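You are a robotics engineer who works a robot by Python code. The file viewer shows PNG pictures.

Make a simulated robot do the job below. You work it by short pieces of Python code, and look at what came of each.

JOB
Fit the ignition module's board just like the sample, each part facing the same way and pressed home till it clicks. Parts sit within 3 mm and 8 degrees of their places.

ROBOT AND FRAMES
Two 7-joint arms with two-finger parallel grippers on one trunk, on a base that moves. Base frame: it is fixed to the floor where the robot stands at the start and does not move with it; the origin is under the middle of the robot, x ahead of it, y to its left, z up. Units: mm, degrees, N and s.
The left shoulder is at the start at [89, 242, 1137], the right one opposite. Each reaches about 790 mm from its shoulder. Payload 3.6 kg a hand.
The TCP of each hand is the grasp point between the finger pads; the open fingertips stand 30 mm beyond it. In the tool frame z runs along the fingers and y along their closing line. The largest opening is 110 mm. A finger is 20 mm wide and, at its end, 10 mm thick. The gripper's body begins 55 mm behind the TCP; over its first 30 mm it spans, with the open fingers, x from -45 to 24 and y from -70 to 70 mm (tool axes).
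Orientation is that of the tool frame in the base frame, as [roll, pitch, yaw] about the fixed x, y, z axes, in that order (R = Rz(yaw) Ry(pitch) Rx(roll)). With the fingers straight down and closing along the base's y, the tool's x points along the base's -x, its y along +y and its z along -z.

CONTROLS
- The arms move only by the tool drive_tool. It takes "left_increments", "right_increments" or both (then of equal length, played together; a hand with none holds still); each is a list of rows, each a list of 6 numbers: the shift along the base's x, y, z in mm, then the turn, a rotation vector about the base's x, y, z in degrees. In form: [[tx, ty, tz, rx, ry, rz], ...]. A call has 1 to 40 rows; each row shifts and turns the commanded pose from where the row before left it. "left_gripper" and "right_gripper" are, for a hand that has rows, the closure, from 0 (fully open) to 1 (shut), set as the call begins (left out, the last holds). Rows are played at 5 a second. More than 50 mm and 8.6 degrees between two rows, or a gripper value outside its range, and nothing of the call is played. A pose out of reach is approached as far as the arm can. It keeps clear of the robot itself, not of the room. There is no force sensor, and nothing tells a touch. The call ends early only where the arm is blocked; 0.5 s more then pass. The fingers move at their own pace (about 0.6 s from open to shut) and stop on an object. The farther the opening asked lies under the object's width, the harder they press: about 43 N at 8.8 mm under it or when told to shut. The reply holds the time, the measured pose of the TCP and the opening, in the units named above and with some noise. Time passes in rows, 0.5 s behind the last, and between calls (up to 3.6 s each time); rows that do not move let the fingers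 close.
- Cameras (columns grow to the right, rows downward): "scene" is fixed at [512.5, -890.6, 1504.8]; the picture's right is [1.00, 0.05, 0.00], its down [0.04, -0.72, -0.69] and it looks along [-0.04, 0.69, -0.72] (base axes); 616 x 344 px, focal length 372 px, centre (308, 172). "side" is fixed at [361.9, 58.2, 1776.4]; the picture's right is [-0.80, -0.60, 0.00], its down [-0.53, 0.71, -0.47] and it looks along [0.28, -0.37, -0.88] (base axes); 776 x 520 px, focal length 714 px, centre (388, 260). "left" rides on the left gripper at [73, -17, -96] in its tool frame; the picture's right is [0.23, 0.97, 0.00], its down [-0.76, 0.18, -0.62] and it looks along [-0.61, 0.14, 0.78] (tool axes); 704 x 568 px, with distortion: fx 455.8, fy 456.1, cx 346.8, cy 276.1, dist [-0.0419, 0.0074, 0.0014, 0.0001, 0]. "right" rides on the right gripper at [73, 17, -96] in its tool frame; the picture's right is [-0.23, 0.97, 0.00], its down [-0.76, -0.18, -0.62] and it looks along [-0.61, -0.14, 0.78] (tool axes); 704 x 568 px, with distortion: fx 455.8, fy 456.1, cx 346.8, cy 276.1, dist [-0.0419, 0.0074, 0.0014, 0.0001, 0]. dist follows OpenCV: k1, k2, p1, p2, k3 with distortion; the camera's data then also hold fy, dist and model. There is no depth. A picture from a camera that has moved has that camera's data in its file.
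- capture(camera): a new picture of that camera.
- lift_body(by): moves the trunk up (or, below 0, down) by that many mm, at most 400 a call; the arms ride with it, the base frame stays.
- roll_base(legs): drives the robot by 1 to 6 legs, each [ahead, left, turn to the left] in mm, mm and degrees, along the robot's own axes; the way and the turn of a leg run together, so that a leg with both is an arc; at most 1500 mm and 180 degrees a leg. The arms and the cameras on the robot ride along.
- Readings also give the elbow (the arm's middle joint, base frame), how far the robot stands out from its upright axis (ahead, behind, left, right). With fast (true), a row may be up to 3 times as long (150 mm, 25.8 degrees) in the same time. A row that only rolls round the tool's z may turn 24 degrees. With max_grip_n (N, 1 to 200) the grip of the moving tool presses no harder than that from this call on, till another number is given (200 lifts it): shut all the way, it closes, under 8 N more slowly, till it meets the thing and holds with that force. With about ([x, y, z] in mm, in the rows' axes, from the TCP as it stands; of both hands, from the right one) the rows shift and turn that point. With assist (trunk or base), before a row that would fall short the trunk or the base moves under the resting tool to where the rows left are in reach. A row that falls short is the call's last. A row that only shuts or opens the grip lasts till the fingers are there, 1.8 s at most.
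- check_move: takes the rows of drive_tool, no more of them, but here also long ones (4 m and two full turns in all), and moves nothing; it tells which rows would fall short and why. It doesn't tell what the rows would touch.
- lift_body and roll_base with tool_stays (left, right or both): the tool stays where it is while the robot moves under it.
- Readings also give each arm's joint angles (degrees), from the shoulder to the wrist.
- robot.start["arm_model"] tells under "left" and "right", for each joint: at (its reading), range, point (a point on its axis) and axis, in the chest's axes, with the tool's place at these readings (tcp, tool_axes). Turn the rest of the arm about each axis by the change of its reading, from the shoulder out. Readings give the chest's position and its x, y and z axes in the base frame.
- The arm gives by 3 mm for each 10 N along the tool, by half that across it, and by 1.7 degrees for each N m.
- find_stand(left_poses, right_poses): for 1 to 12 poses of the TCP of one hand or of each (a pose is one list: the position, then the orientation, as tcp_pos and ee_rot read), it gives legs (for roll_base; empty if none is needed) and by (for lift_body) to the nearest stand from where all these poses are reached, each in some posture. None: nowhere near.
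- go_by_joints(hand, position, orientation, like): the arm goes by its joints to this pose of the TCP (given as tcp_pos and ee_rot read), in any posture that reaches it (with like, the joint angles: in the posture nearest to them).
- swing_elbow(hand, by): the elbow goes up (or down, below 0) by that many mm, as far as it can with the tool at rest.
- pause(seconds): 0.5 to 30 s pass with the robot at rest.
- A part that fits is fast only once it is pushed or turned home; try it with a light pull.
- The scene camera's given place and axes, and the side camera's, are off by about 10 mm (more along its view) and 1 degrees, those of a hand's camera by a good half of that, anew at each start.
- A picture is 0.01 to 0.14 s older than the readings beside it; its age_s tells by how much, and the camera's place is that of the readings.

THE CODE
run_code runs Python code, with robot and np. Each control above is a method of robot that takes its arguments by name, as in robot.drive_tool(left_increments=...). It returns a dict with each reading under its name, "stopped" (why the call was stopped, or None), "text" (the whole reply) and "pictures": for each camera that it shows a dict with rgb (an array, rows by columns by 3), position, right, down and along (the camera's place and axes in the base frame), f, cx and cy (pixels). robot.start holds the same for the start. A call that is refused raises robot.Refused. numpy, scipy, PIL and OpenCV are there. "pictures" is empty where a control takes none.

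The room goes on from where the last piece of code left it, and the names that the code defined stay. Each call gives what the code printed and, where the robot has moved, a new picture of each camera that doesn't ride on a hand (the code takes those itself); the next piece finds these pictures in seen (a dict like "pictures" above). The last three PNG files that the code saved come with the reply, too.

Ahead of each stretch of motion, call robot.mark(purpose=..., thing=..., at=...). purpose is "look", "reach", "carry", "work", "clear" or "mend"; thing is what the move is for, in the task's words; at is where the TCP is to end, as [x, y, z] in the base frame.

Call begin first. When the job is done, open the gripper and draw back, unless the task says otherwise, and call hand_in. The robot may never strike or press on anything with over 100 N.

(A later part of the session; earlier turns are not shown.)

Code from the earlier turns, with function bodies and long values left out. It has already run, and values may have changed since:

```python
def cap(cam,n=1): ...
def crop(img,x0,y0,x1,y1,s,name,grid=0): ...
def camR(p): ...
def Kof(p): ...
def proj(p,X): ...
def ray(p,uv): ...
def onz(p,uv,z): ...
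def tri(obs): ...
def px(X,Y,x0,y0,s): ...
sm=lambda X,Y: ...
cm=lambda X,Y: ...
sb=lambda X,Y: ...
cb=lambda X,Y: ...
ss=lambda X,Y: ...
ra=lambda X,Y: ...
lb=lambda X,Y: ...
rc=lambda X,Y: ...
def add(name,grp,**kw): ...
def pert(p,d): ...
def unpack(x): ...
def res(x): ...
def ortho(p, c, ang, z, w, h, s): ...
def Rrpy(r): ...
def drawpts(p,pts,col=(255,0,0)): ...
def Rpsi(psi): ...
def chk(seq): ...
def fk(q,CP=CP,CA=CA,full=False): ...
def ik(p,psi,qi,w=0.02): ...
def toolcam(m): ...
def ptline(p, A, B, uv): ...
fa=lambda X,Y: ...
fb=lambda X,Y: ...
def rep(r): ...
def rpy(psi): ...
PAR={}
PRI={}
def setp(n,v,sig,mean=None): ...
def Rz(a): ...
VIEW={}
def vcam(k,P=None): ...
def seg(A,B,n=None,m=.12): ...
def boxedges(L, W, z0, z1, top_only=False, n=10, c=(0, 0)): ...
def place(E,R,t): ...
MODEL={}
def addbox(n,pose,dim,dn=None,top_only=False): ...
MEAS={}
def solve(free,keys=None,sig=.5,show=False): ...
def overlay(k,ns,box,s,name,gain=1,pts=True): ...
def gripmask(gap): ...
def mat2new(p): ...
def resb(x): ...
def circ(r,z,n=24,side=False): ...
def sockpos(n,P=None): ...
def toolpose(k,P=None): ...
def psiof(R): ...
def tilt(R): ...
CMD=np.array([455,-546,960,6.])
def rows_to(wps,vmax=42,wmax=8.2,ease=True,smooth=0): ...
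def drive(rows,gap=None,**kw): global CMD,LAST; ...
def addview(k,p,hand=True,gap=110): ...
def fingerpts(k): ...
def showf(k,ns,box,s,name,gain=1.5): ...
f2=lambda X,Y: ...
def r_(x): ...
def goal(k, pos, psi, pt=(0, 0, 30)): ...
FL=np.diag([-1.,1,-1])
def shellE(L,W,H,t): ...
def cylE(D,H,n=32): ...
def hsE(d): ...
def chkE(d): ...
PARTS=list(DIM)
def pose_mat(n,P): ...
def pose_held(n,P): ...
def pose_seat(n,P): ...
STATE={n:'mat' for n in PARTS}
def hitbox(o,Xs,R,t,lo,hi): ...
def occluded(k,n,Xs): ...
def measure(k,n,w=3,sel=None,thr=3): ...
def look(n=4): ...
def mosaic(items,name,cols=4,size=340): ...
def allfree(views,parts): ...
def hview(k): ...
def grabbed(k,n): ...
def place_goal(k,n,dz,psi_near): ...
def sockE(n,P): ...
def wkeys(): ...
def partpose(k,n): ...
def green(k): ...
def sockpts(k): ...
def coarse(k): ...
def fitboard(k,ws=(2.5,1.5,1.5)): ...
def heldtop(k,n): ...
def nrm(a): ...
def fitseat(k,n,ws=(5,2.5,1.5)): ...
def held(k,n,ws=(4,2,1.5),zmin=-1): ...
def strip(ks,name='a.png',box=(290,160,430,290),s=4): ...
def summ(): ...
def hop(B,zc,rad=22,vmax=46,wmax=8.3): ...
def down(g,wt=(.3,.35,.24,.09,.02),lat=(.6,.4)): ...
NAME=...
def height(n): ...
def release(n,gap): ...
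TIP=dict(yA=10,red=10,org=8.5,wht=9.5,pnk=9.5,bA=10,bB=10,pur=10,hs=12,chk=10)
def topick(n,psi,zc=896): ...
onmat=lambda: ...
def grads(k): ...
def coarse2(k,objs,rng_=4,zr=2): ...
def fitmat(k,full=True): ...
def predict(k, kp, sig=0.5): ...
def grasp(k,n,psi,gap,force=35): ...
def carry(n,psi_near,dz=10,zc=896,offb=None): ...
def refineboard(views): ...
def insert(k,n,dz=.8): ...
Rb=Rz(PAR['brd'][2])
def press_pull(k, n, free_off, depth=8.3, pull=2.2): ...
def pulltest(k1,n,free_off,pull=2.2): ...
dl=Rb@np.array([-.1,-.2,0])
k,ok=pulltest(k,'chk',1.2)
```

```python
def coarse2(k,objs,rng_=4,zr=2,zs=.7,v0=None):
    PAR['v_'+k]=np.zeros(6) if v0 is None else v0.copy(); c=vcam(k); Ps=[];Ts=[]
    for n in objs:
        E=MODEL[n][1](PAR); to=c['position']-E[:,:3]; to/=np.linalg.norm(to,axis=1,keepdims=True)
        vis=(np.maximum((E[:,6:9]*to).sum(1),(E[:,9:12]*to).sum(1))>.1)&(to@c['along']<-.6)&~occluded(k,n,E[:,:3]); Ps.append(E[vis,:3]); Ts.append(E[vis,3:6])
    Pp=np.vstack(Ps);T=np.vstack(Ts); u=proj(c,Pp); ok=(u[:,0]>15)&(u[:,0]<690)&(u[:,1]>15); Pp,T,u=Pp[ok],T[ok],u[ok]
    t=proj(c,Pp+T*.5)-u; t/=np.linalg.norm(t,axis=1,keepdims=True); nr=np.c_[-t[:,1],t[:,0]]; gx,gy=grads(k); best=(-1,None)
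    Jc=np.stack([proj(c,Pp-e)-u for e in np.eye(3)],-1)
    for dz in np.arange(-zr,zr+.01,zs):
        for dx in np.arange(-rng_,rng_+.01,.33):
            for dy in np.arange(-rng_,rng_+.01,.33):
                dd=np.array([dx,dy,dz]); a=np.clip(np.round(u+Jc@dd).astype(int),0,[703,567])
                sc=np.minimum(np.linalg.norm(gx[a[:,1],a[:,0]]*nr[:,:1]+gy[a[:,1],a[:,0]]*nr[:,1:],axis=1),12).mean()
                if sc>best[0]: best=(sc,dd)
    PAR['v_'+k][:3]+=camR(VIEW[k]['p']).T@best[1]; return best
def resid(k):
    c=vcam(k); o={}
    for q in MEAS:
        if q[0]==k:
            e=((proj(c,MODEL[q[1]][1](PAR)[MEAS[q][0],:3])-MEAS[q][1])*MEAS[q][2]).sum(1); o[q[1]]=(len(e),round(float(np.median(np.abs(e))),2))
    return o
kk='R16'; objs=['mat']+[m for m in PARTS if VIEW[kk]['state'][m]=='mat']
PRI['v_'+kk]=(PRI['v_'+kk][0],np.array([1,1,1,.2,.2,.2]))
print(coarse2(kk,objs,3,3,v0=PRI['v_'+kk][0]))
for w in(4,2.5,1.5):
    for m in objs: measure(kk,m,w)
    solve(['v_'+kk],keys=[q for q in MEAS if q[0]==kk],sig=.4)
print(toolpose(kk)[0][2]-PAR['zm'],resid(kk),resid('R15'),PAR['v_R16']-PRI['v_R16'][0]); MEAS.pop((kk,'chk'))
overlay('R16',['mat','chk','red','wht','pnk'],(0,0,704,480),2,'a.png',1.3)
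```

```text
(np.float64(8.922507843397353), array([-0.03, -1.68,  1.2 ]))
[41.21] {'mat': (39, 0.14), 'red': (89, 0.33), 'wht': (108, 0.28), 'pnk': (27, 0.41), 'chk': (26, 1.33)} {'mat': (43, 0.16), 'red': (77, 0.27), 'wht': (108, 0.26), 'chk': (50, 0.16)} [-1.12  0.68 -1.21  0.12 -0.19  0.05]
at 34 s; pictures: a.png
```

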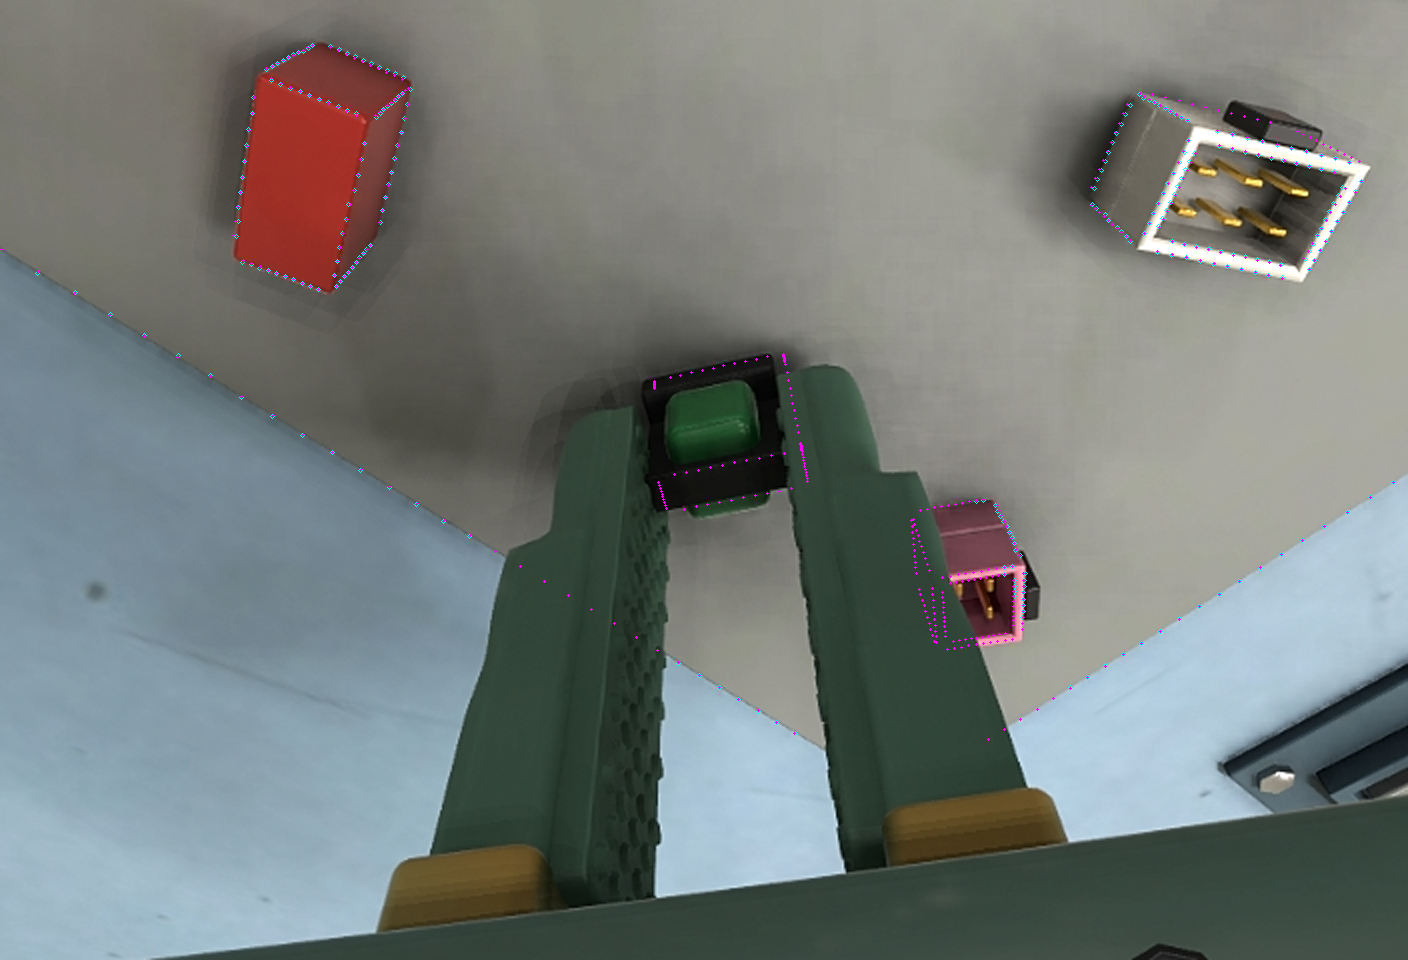

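```python
k=release('chk',27)
OFFM=np.array([1.5,-2,.5,-.1])
k=topick('yA',PAR['yA'][2]-90); fitmat(k); print(resid(k),PAR['yA'])
overlay(k,['mat']+onmat(),(0,0,704,480),2,'a.png',1.3)
```

```text
t 35.6 cmd [ 634.98 -210.6   855.65  -20.99] tcp [635.4, -211.3, 854.4] rot [179.9, 0.1, 159.1] gap 26.8 stopped None
R26 tool [ 636.11 -213.46  856.26] -21.0 tilt [-0.13  0.15]
R26 score 0.2 n 408 med 0.16 v [ 0.78 -1.64 -1.36 -0.35 -0.02  0.01] tool-cmd [ 0.26 -1.37  1.12] -0.03 tilt [-0.33 -0.13]
seat chk [ 0.03 -0.02  0.27  0.02  0.04  0.58]
14 every row is in reach
t 38.7 cmd [ 537.38 -582.79  863.37   24.5 ] tcp [537.4, -585.9, 863.9] rot [179.9, -0.2, -155.8] gap 26.8 stopped None
R27 tool [ 538.79 -586.98  865.14] 24.15 tilt [-0.24  0.18]
R27 score 10.4 [-0.7  -1.03  0.1 ] v [-1.15 -0.74 -0.53 -0.04  0.08  0.03] tool-cmd [ 0.74 -5.39  1.64] -0.3 tilt [-0.11  0.08] mount [-4.73 -2.56 11.5   0.32 -0.06 -0.02] zm [802.33]
{'mat': (35, 0.11), 'yA': (60, 0.24), 'red': (25, 0.22), 'wht': (52, 0.45), 'pnk': (37, 0.52), 'bA': (41, 0.2), 'hs': (30, 0.31)} [ 539.   -584.89  114.45]
at 39 s; pictures: scene, side, a.png
```

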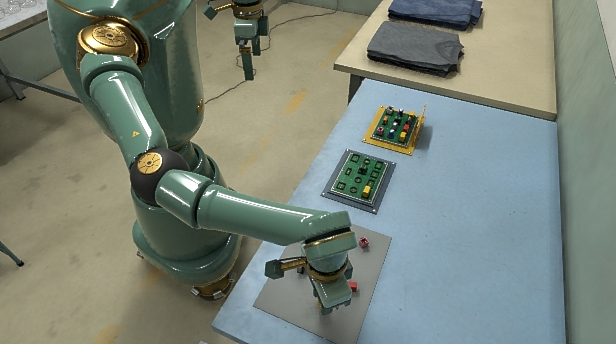

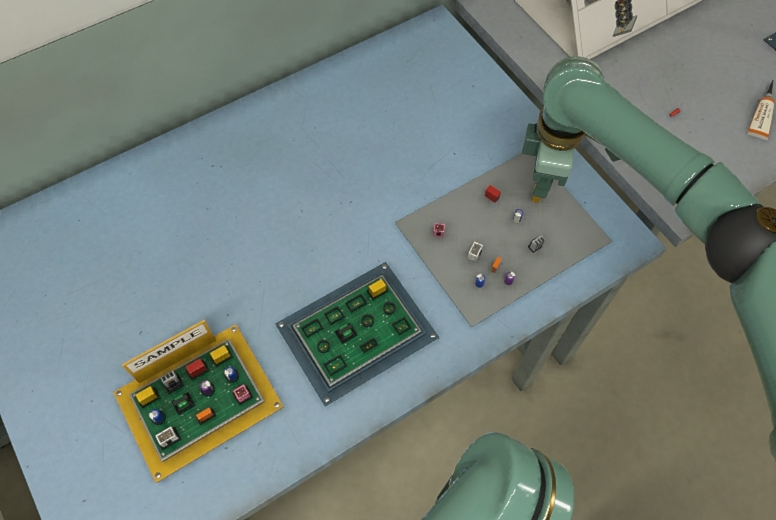

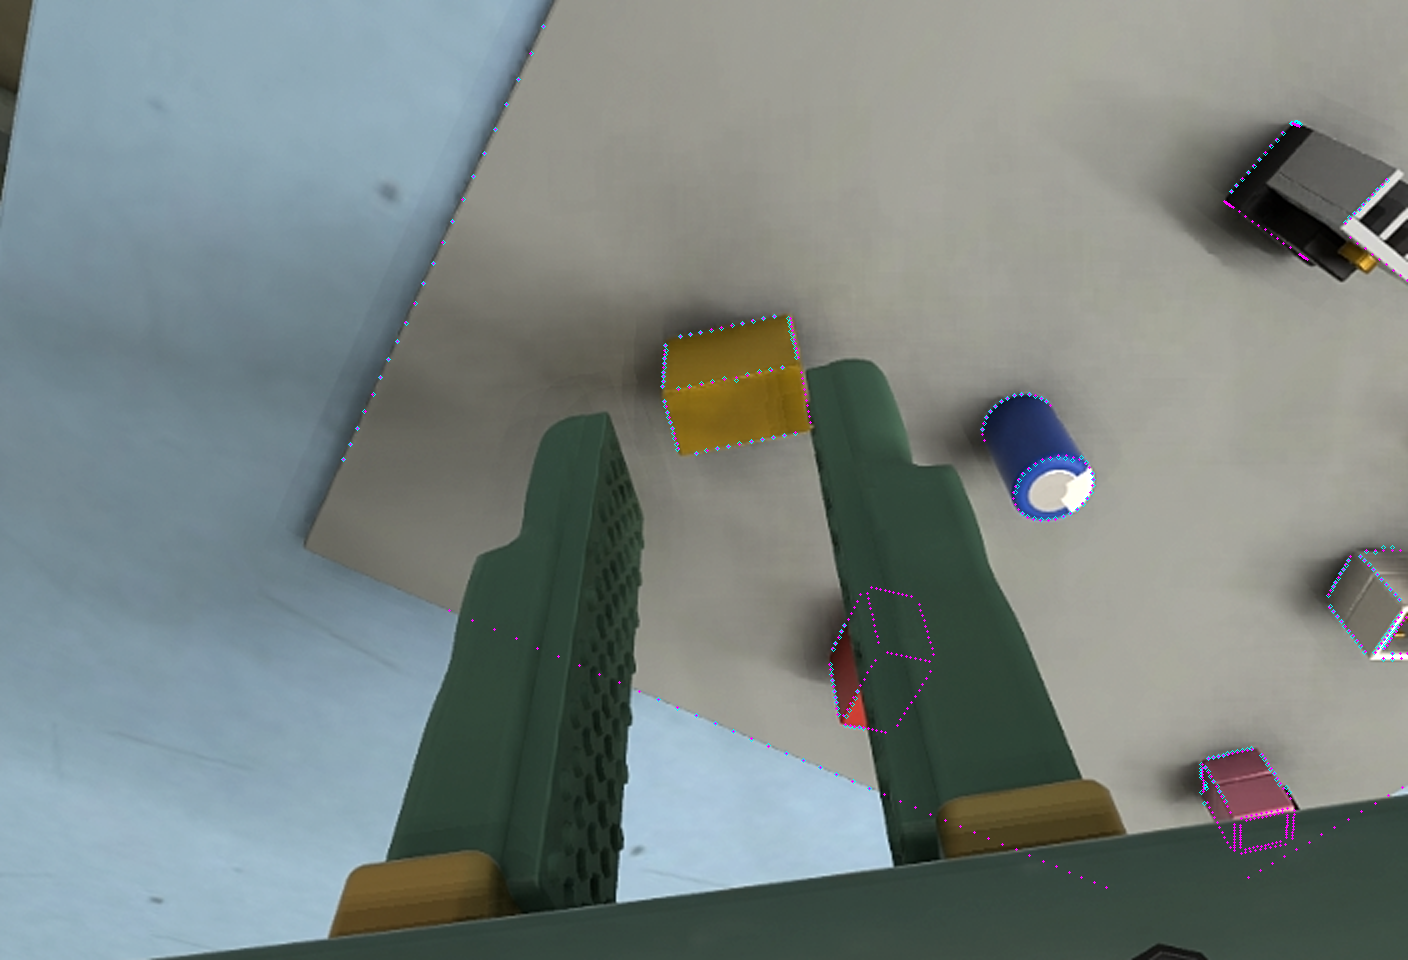

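```python
DZC=.6
def fitgrasp(k2,k,objs):
    predict(k2,k,1.); b=coarse2(k2,objs,3,2.8,v0=PRI['v_'+k2][0]); PRI['v_'+k2]=(PRI['v_'+k2][0],np.array([1,1,1,.2,.2,.2]))
    for w in(3,2,1.5):
        for m in objs: measure(k2,m,w)
        solve(['v_'+k2],keys=[q for q in MEAS if q[0]==k2],sig=.35)
    p,R=toolpose(k2); print(k2,'height',p[2]-PAR['zm'],'tool-cmd',p-VIEW[k2]['cmd'][:3],resid(k2))
def grasp(k,n,psi,gap,force=35):
    g=goal(k,np.r_[PAR[n][:2],PAR['zm']+TIP[n]],psi); print('step',g-CMD)
    drive(down(g),gap=gap); k2=look(); objs=['mat']+onmat(); fitgrasp(k2,k,objs)
    p,R=toolpose(k2); e=(R@FL).T@(np.r_[PAR[n][:2],PAR['zm']]-p); print('part in hand before closing',e)
    overlay(k2,objs,(0,0,704,480),2,'b.png',1.3)
    assert abs(e[0])<3.5 and abs(e[1])<3.5 and -43<e[2]<-37.3
    r=drive([[0]*6],gap=0,max_grip_n=force); k3=look(); predict(k3,k2,.1)
    p,R=toolpose(k3); RH=R@FL; Rm,tm=pose_mat(n,PAR); t=RH.T@(tm-p); Rr=RH.T@Rm; yw=np.degrees(np.arctan2(Rr[1,0],Rr[0,0]))
    t2=t+[-.53*DZC,0,DZC]; t2[1]=-.05
    setp('h_'+n,np.r_[t2,0,0,yw],[2,.12,.05,.3,.3,2]); STATE[n]='held'; print('expected',PAR['h_'+n])
    kk=held(k3,n); overlay(kk,['h_'+n],(290,150,430,300),6,'a.png',1.8); return k3
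k=grasp(k,'yA',PAR['yA'][2]-90,35)
```

```text
step [  0.93   3.35 -22.68   0.26]
t 39.9 cmd [ 538.31 -579.44  840.69   24.76] tcp [537.7, -579.3, 840.6] rot [179.9, -0.2, -155.2] gap 34.5 stopped None
R28 tool [ 539.21 -581.63  842.41] 24.74 tilt [-0.09  0.05]
R28 height [38.33] tool-cmd [ 0.91 -3.51 -0.03] {'mat': (33, 0.11), 'yA': (50, 0.28), 'red': (66, 0.23), 'wht': (17, 0.12), 'bA': (16, 0.44), 'hs': (20, 0.49)}
part in hand before closing [ -0.9   -1.7  -38.33]
t 41.0 cmd [ 538.31 -579.44  840.69   24.76] tcp [537.4, -579.2, 840.6] rot [179.8, -0.2, -155.2] gap 20.8 stopped None
R29 tool [ 538.8  -581.6   842.43] 24.71 tilt [-0.05  0.12]
expected [ -1.22  -0.05 -37.73   0.     0.    89.74]
held yA [  0.15  -0.08 -37.73  -0.12  -0.49  91.34]
at 41 s; pictures: scene, side, b.png, a.png
```

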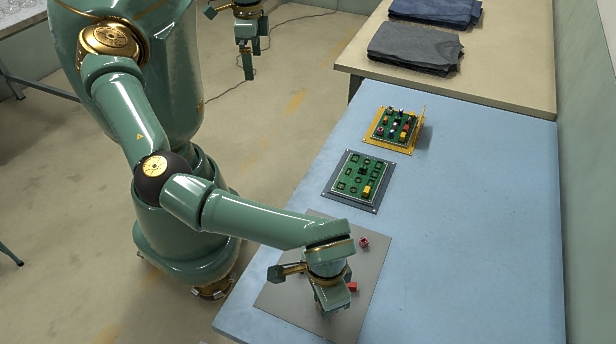

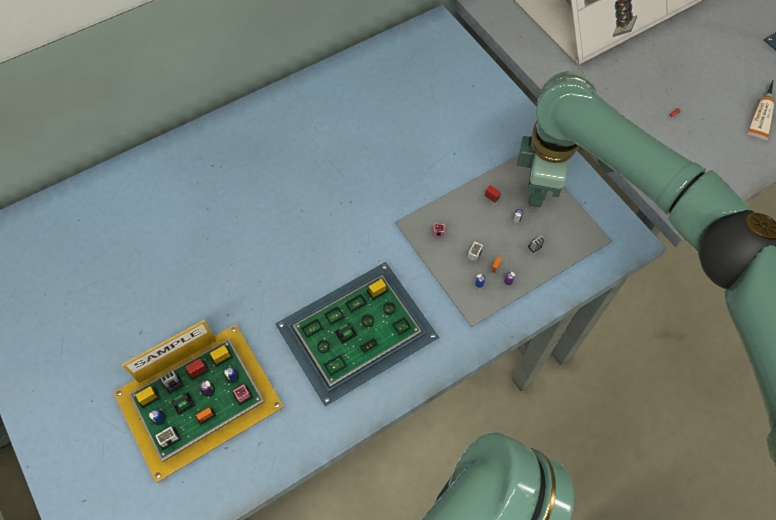

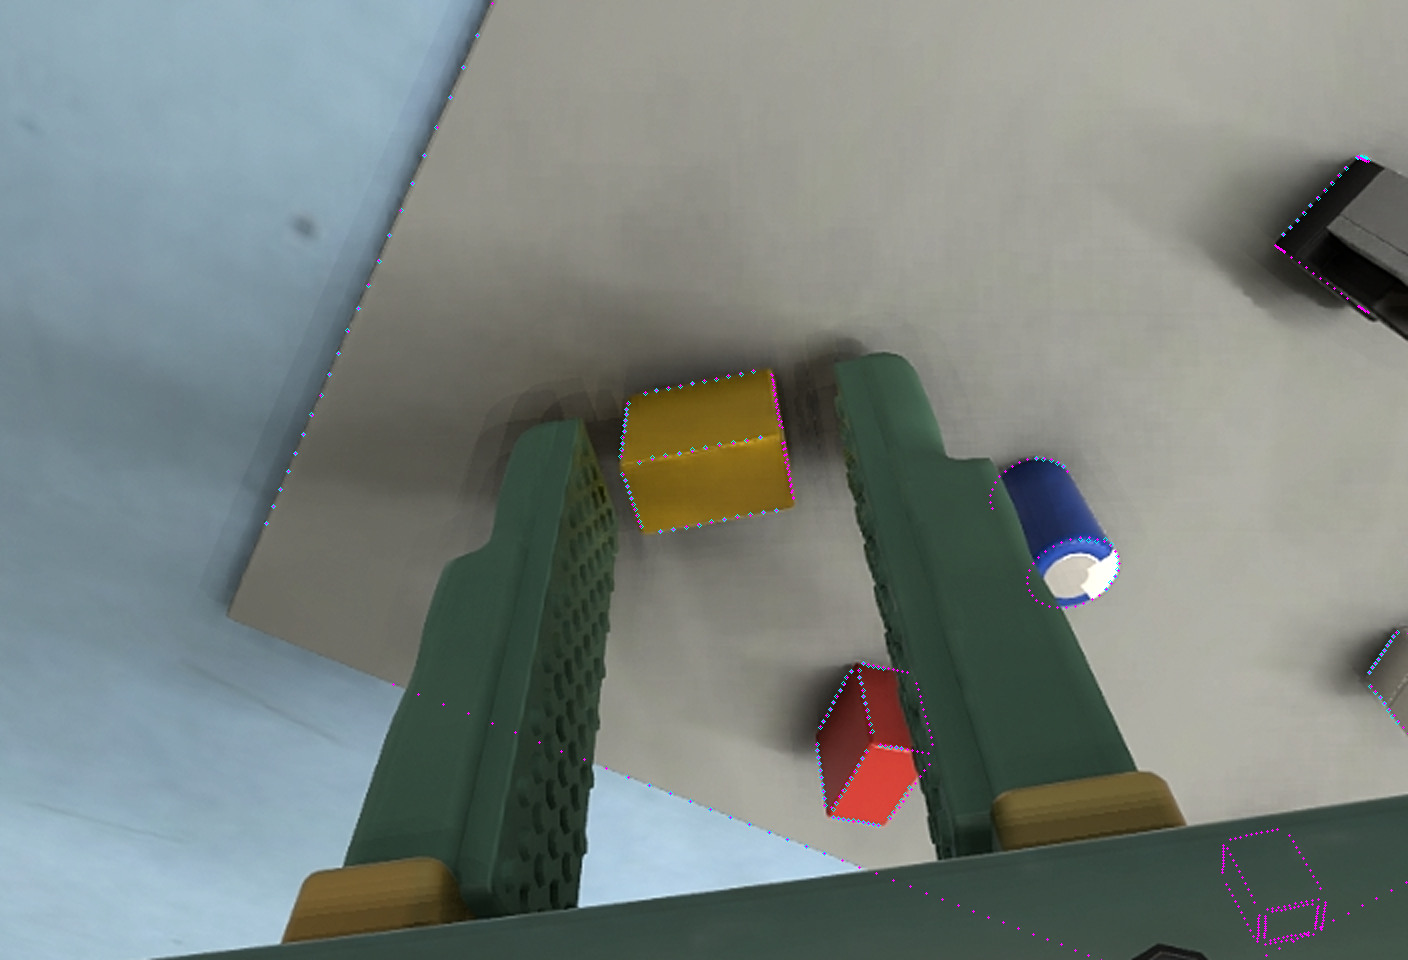

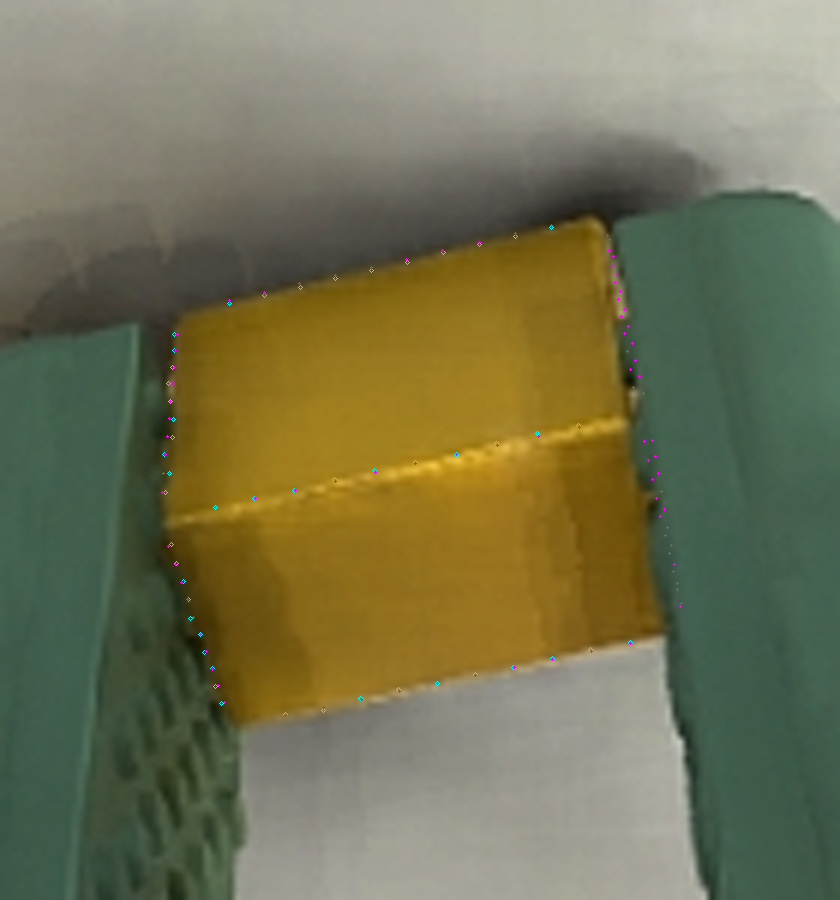

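```python
OFFB=np.array([.3,-1.8,1.5,0])
def approach(k,n,dz=6.6):
    g=place_goal(k,n,dz,CMD[3]); print('step',g-CMD)
    drive(down(g,wt=(.4,.4,.2,0),lat=(.7,.3))); k2=look(); fitboard(k2); e,a=partpose(k2,n); return k2,e
k=carry('yA',-21,dz=13)
k,e=approach(k,'yA'); strip([k],'b.png',s=6)
```

```text
15 every row is in reach
t 44.4 cmd [ 679.17 -187.3   863.13  -22.31] tcp [677.5, -187.6, 864.5] rot [179.9, -0.1, 157.7] gap 20.8 stopped None
R30 tool [ 677.9  -189.63  866.15] -22.25 tilt [-0.19 -0.01]
R30 score 0.2 n 379 med 0.15 v [ 1.53 -0.99  0.35 -0.01 -0.09  0.08] tool-cmd [-0.95 -0.92  2.13] -0.07 tilt [-0.21 -0.  ]
held yA [  0.29  -0.03 -37.73  -0.1   -0.13  91.34]
part in socket frame [ 0.29  1.28 13.64] angles [-0.21  0.3  -0.07]
step [ 1.09 -0.73 -7.04  0.07]
t 45.4 cmd [ 680.26 -188.03  856.1   -22.23] tcp [680.4, -188.0, 855.5] rot [179.8, 0.2, 157.8] gap 20.8 stopped None
R31 tool [ 680.76 -190.51  858.36] -22.28 tilt [-0.04  0.06]
R31 score 0.2 n 328 med 0.15 v [ 1.86 -1.55 -0.24 -0.12 -0.14 -0.02] tool-cmd [ 0.47 -0.51  1.66] -0.12 tilt [-0.21  0.03]
part in socket frame [ 0.88 -1.16  6.13] angles [-0.18  0.31 -0.05]
at 45 s; pictures: scene, side, a.png, b.png
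```

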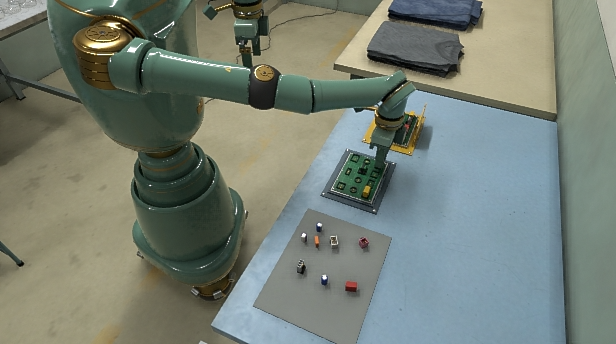

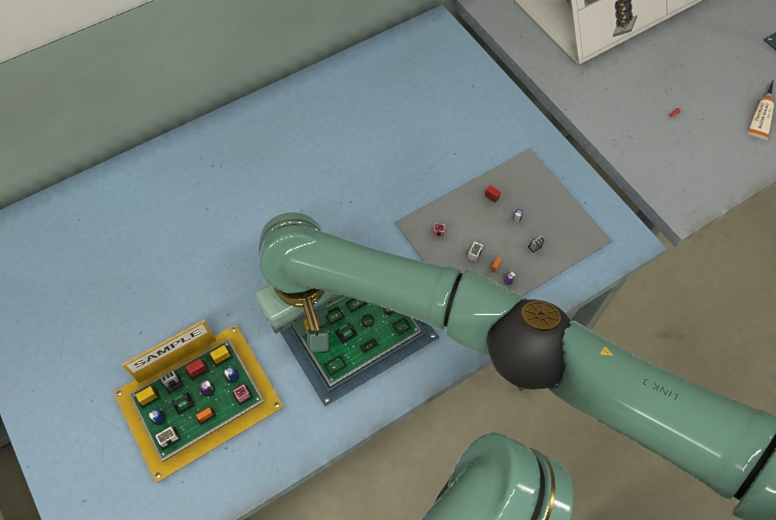

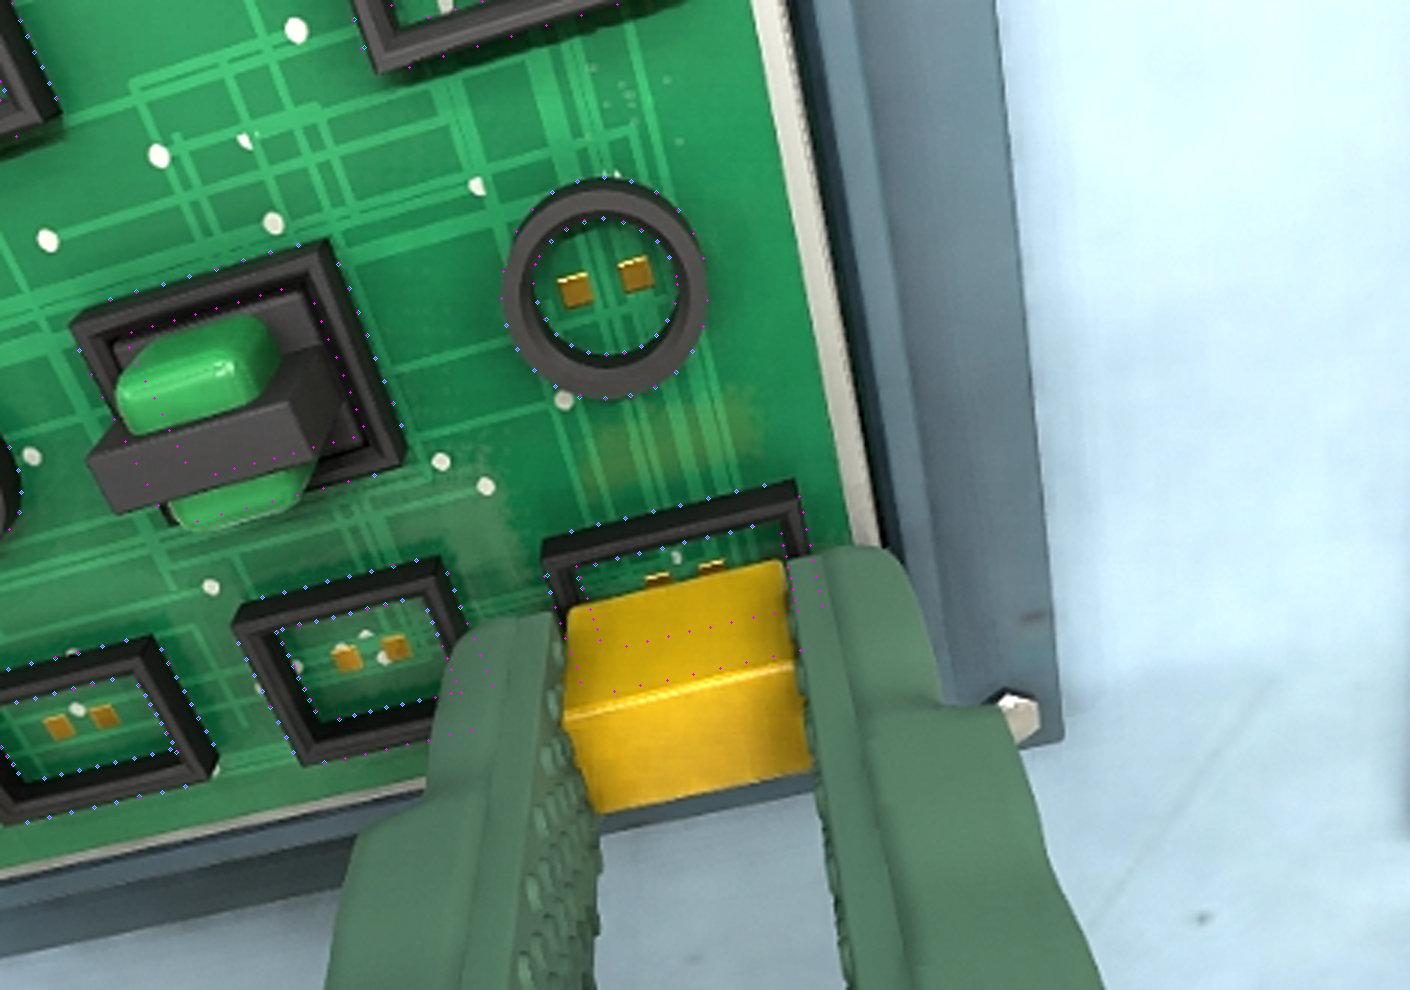

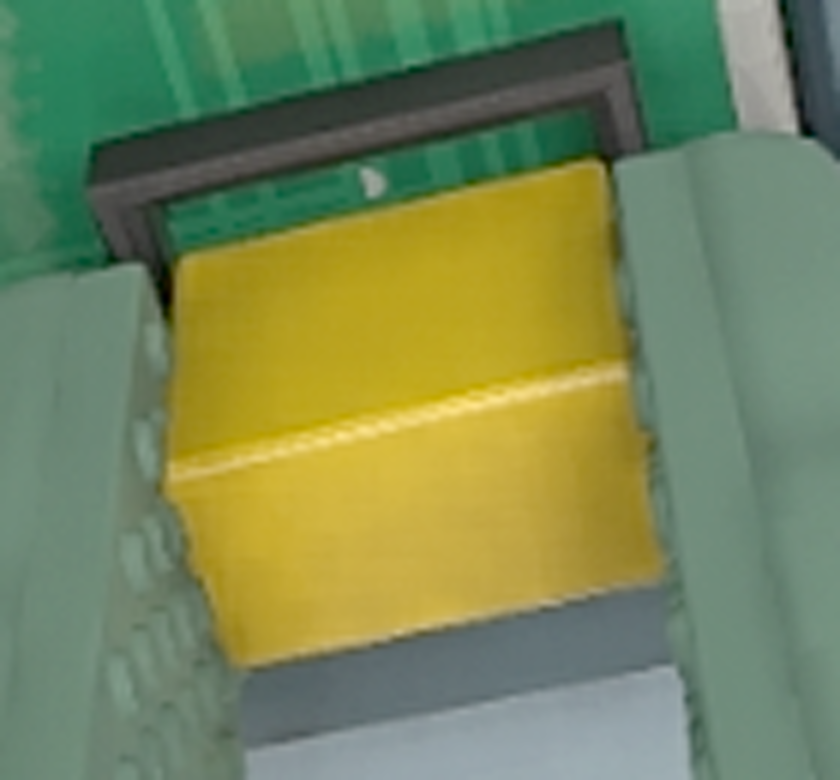

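```python
def centre(k,n,dz=5.9):
    g=place_goal(k,n,dz,CMD[3]); d=g-CMD; print('step',d)
    drive([[d[0],d[1],d[2],0,0,d[3]],[0]*6]); k2=look(); fitboard(k2); e,a=partpose(k2,n); return k2,e
def slide(k,n,dz=-1.5,gain=1.):
    g=place_goal(k,n,dz,CMD[3]); g[:2]=CMD[:2]+gain*(g[:2]-CMD[:2]); print('step',g-CMD)
    robot.mark(purpose='work',thing=NAME[n],at=[float(g[0]),float(g[1]),float(g[2]-dz)])
    drive(down(g,wt=(.1,.3,.35,.25),lat=(1.,))); k2=look(); fitboard(k2); e,a=partpose(k2,n); return k2,e
k,e=centre(k,'yA')
if np.hypot(*e[:2])<.7:
    off=toolpose(k)[0][2]-CMD[2]; k,e=slide(k,'yA')
strip([k],'b.png',s=6)
```

```text
step [-1.4  -0.41 -0.23  0.05]
t 46.0 cmd [ 678.86 -188.44  855.87  -22.19] tcp [679.1, -188.0, 856.9] rot [179.8, 0.2, 157.8] gap 20.8 stopped None
R32 tool [ 680.22 -191.78  858.29] -22.17 tilt [-0.1   0.08]
R32 score 0.2 n 330 med 0.14 v [ 2.06 -1.98 -0.18 -0.12 -0.13  0.08] tool-cmd [ 1.19 -1.05  1.49] -0.13 tilt [-0.21  0.01]
part in socket frame [-0.24 -0.87  5.73] angles [-0.2   0.31 -0.01]
at 46 s; pictures: scene, side, b.png
```

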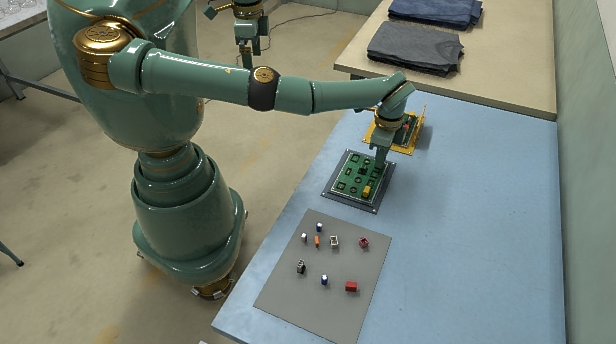

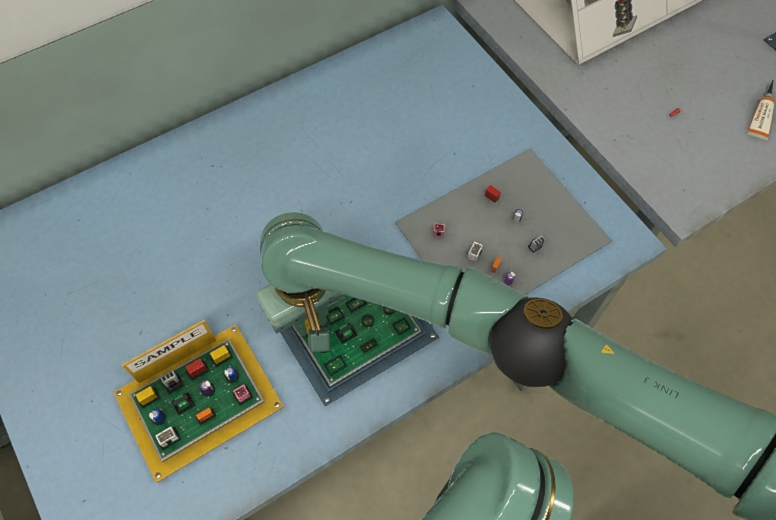

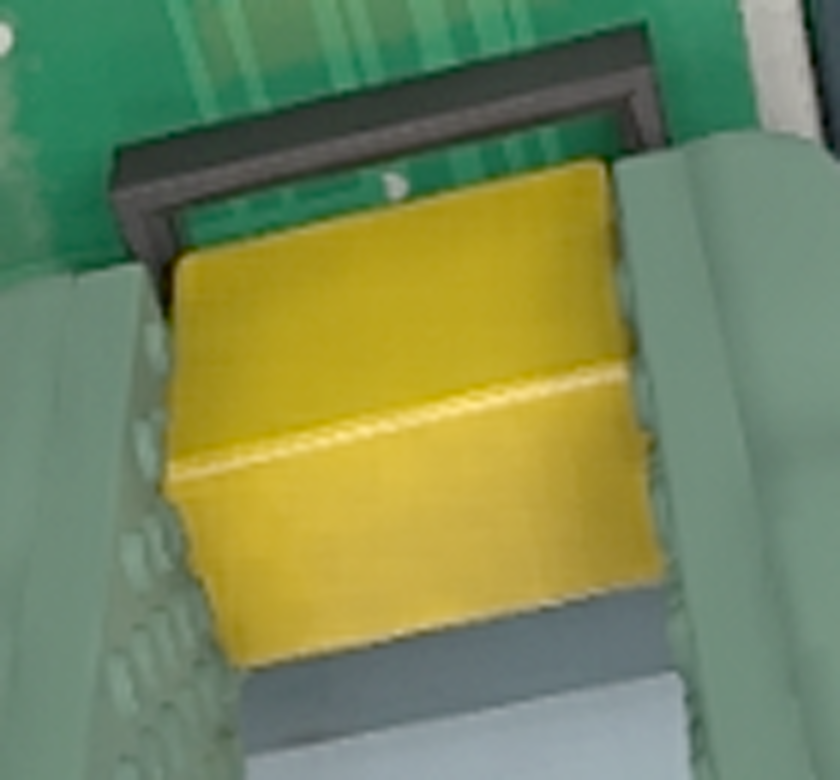

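```python
off=toolpose(k)[0][2]-CMD[2]; k,e=slide(k,'yA'); strip([k],'b.png',s=6)
```

```text
step [-0.73  0.53 -7.23  0.01]
t 47.0 cmd [ 678.13 -187.91  848.64  -22.17] tcp [677.7, -188.4, 850.0] rot [179.8, 0.2, 157.8] gap 20.8 stopped None
R33 tool [ 678.75 -190.04  852.24] -22.31 tilt [-0.04 -0.01]
R33 score 0.21 n 309 med 0.13 v [ 1.76 -0.61  0.01 -0.12 -0.15 -0.06] tool-cmd [ 1.23 -0.79  3.36] -0.18 tilt [-0.23 -0.01]
part in socket frame [0.24 0.04 0.37] angles [-0.23  0.32 -0.05]
at 47 s; pictures: scene, side, b.png
```

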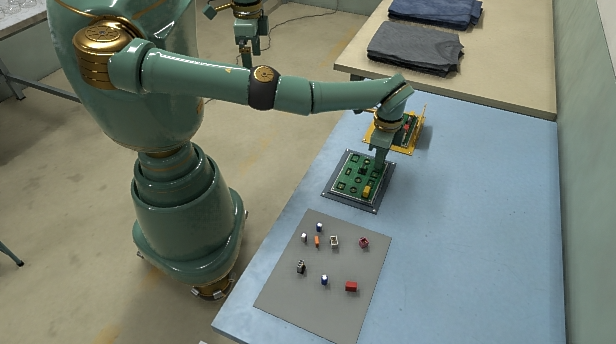

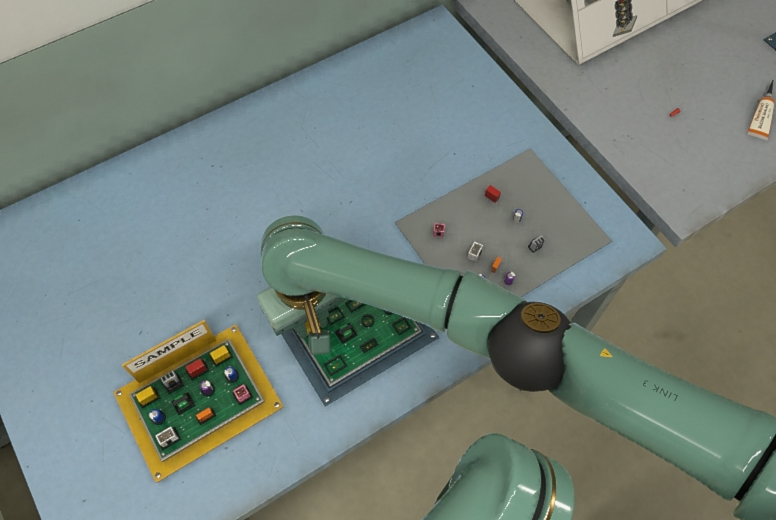

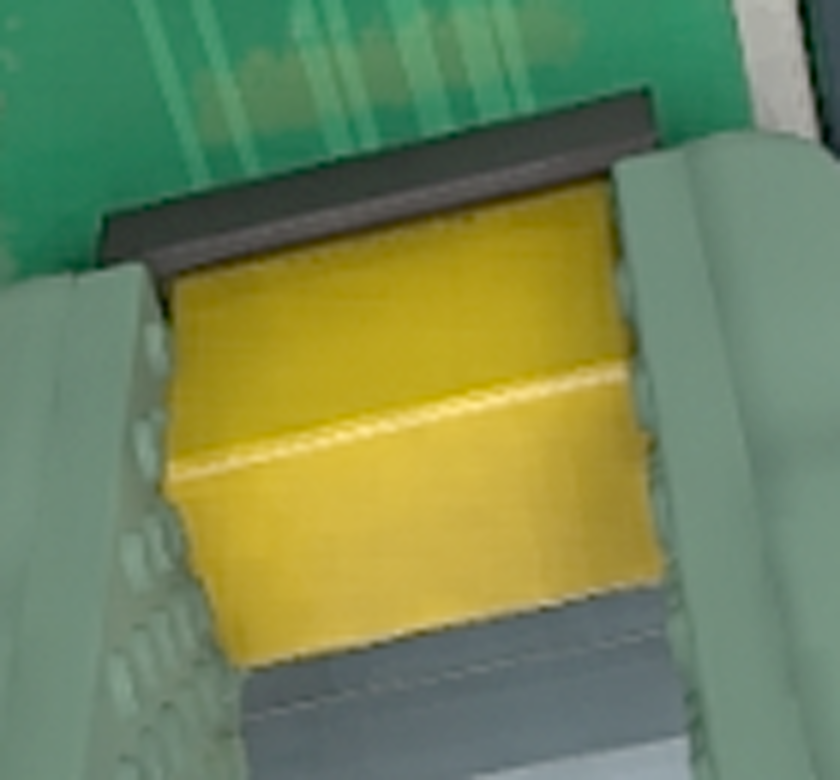

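```python
def press(k,n,off,N=38):
    home=toolpose(k)[0][2]-off; dz=home-N*.3-CMD[2]
    drive([[0,0,dz*w,0,0,0] for w in(.35,.35,.3)]); k1=look(); fitboard(k1); return k1
def pulltest(k1,n,free_off,pull=2.1):
    e1,_=partpose(k1,n); home=toolpose(k1)[0][2]+.2-free_off; dz=home-CMD[2]
    drive([[0,0,dz*.6,0,0,0],[0,0,dz*.4,0,0,0],[0,0,pull,0,0,0],[0]*6]); k2=look(); fitboard(k2); e2,_=partpose(k2,n)
    rose=e2[2]-e1[2]; print('rose',round(rose,2),'under',round((CMD[2]+free_off-toolpose(k2)[0][2])/.3,1),'N'); strip([k1,k2],s=5)
    return k2,rose<.6
k=press(k,'yA',off); k,ok=pulltest(k,'yA',off-.3); print(ok)
```

```text
t 47.9 cmd [ 678.13 -187.91  839.11  -22.17] tcp [677.6, -188.4, 849.9] rot [179.8, 0.3, 157.9] gap 20.8 stopped None
R34 tool [ 679.43 -190.81  852.39] -22.1 tilt [-0.1  -0.02]
R34 score 0.21 n 309 med 0.15 v [ 1.95 -1.6  -0.46 -0.15 -0.14  0.04] tool-cmd [ 1.2  -0.8  12.84] -0.04 tilt [-0.25 -0.1 ]
part in socket frame [ 0.24 -0.    0.32] angles [-0.31  0.3   0.08]
t 49.1 cmd [ 678.13 -187.91  853.06  -22.17] tcp [678.3, -187.9, 853.6] rot [179.9, -0.1, 157.6] gap 20.8 stopped None
R35 tool [ 678.56 -190.01  854.87] -22.3 tilt [-0.09 -0.01]
R35 score 0.21 n 316 med 0.15 v [ 1.33 -0.58 -0.04 -0.1  -0.13  0.03] tool-cmd [ 0.78 -1.05  1.6 ] -0.22 tilt [-0.21 -0.04]
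part in socket frame [-0.14  0.35  3.04] angles [-0.24  0.29 -0.1 ]
rose 2.71 under -1.4 N
False
at 49 s; pictures: scene, side, a.png
```

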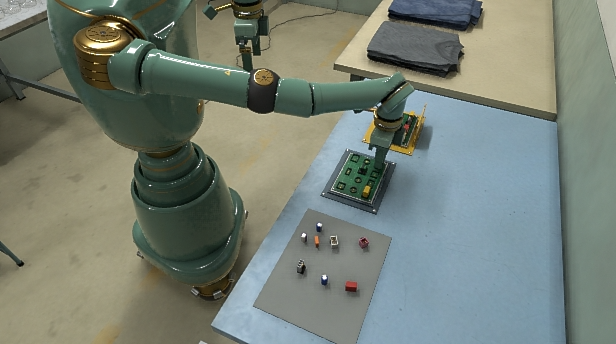

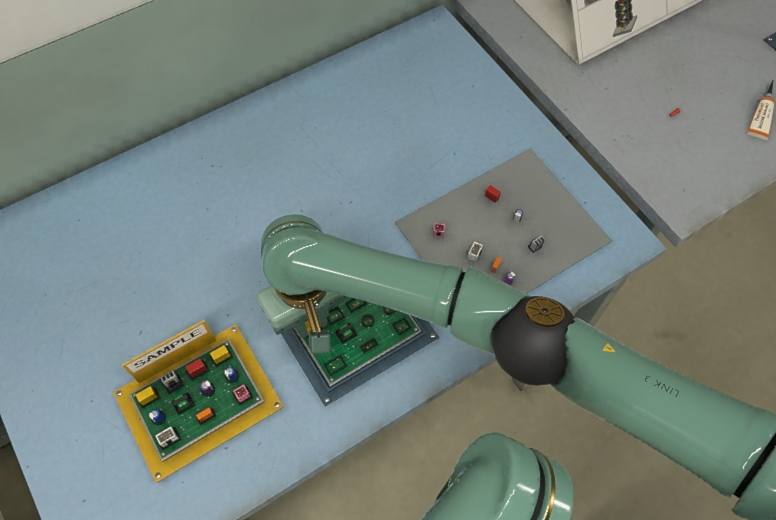

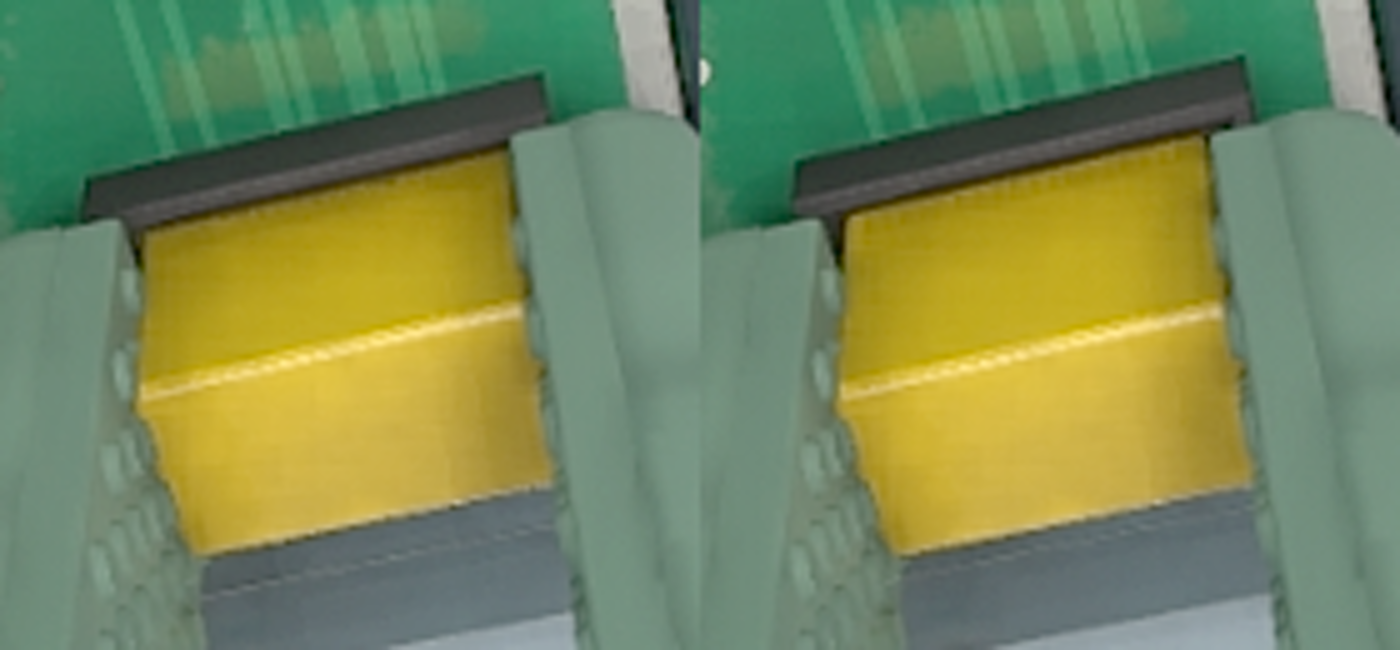

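```python
def repress(k,n,off,N=33):
    e,_=partpose(k,n); home=toolpose(k)[0][2]-(e[2]-ZB)-off; up=home+6.8-CMD[2]; dl=-.6*(Rb@np.r_[e[0]-EB[0],e[1]-EB[1],0])
    dz=-(6.8+N*.3)
    drive([[0,0,up*.85,0,0,0],[dl[0],dl[1],up*.15,0,0,0]]+[[0,0,dz*w,0,0,0] for w in(.12,.18,.25,.25,.2,0)]); k1=look(); fitboard(k1); return k1
ZB=.32; EB=(.1,.1); off=1.55
k=repress(k,'yA',off); k,ok=pulltest(k,'yA',off,pull=1.9); print(ok)
```

```text
part in socket frame [-0.14  0.35  3.04] angles [-0.24  0.29 -0.1 ]
t 50.8 cmd [ 678.32 -187.83  840.5   -22.17] tcp [679.7, -187.6, 850.1] rot [179.8, 0.3, 157.8] gap 20.8 stopped None
R36 tool [ 679.41 -190.57  851.43] -22.23 tilt [-0.06 -0.18]
R36 score 0.21 n 317 med 0.14 v [ 1.82 -1.21 -0.96 -0.22 -0.18 -0.05] tool-cmd [ 0.96 -0.89 11.23] -0.13 tilt [-0.32 -0.27]
part in socket frame [ 0.21 -0.08  0.1 ] angles [-0.5   0.31  0.  ]
t 51.8 cmd [ 678.32 -187.83  852.28  -22.17] tcp [678.0, -187.8, 853.8] rot [179.7, 0.2, 157.8] gap 20.8 stopped None
R37 tool [ 677.84 -189.78  855.17] -22.19 tilt [-0.02 -0.25]
R37 score 0.21 n 315 med 0.15 v [ 1.54 -0.85  1.33 -0.06 -0.19  0.04] tool-cmd [ 0.39 -1.18  1.41] -0.16 tilt [-0.16 -0.22]
part in socket frame [-0.18  0.42  2.06] angles [-0.39  0.18 -0.03]
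rose 1.96 under 0.5 N
False
at 52 s; pictures: scene, side, a.png
```

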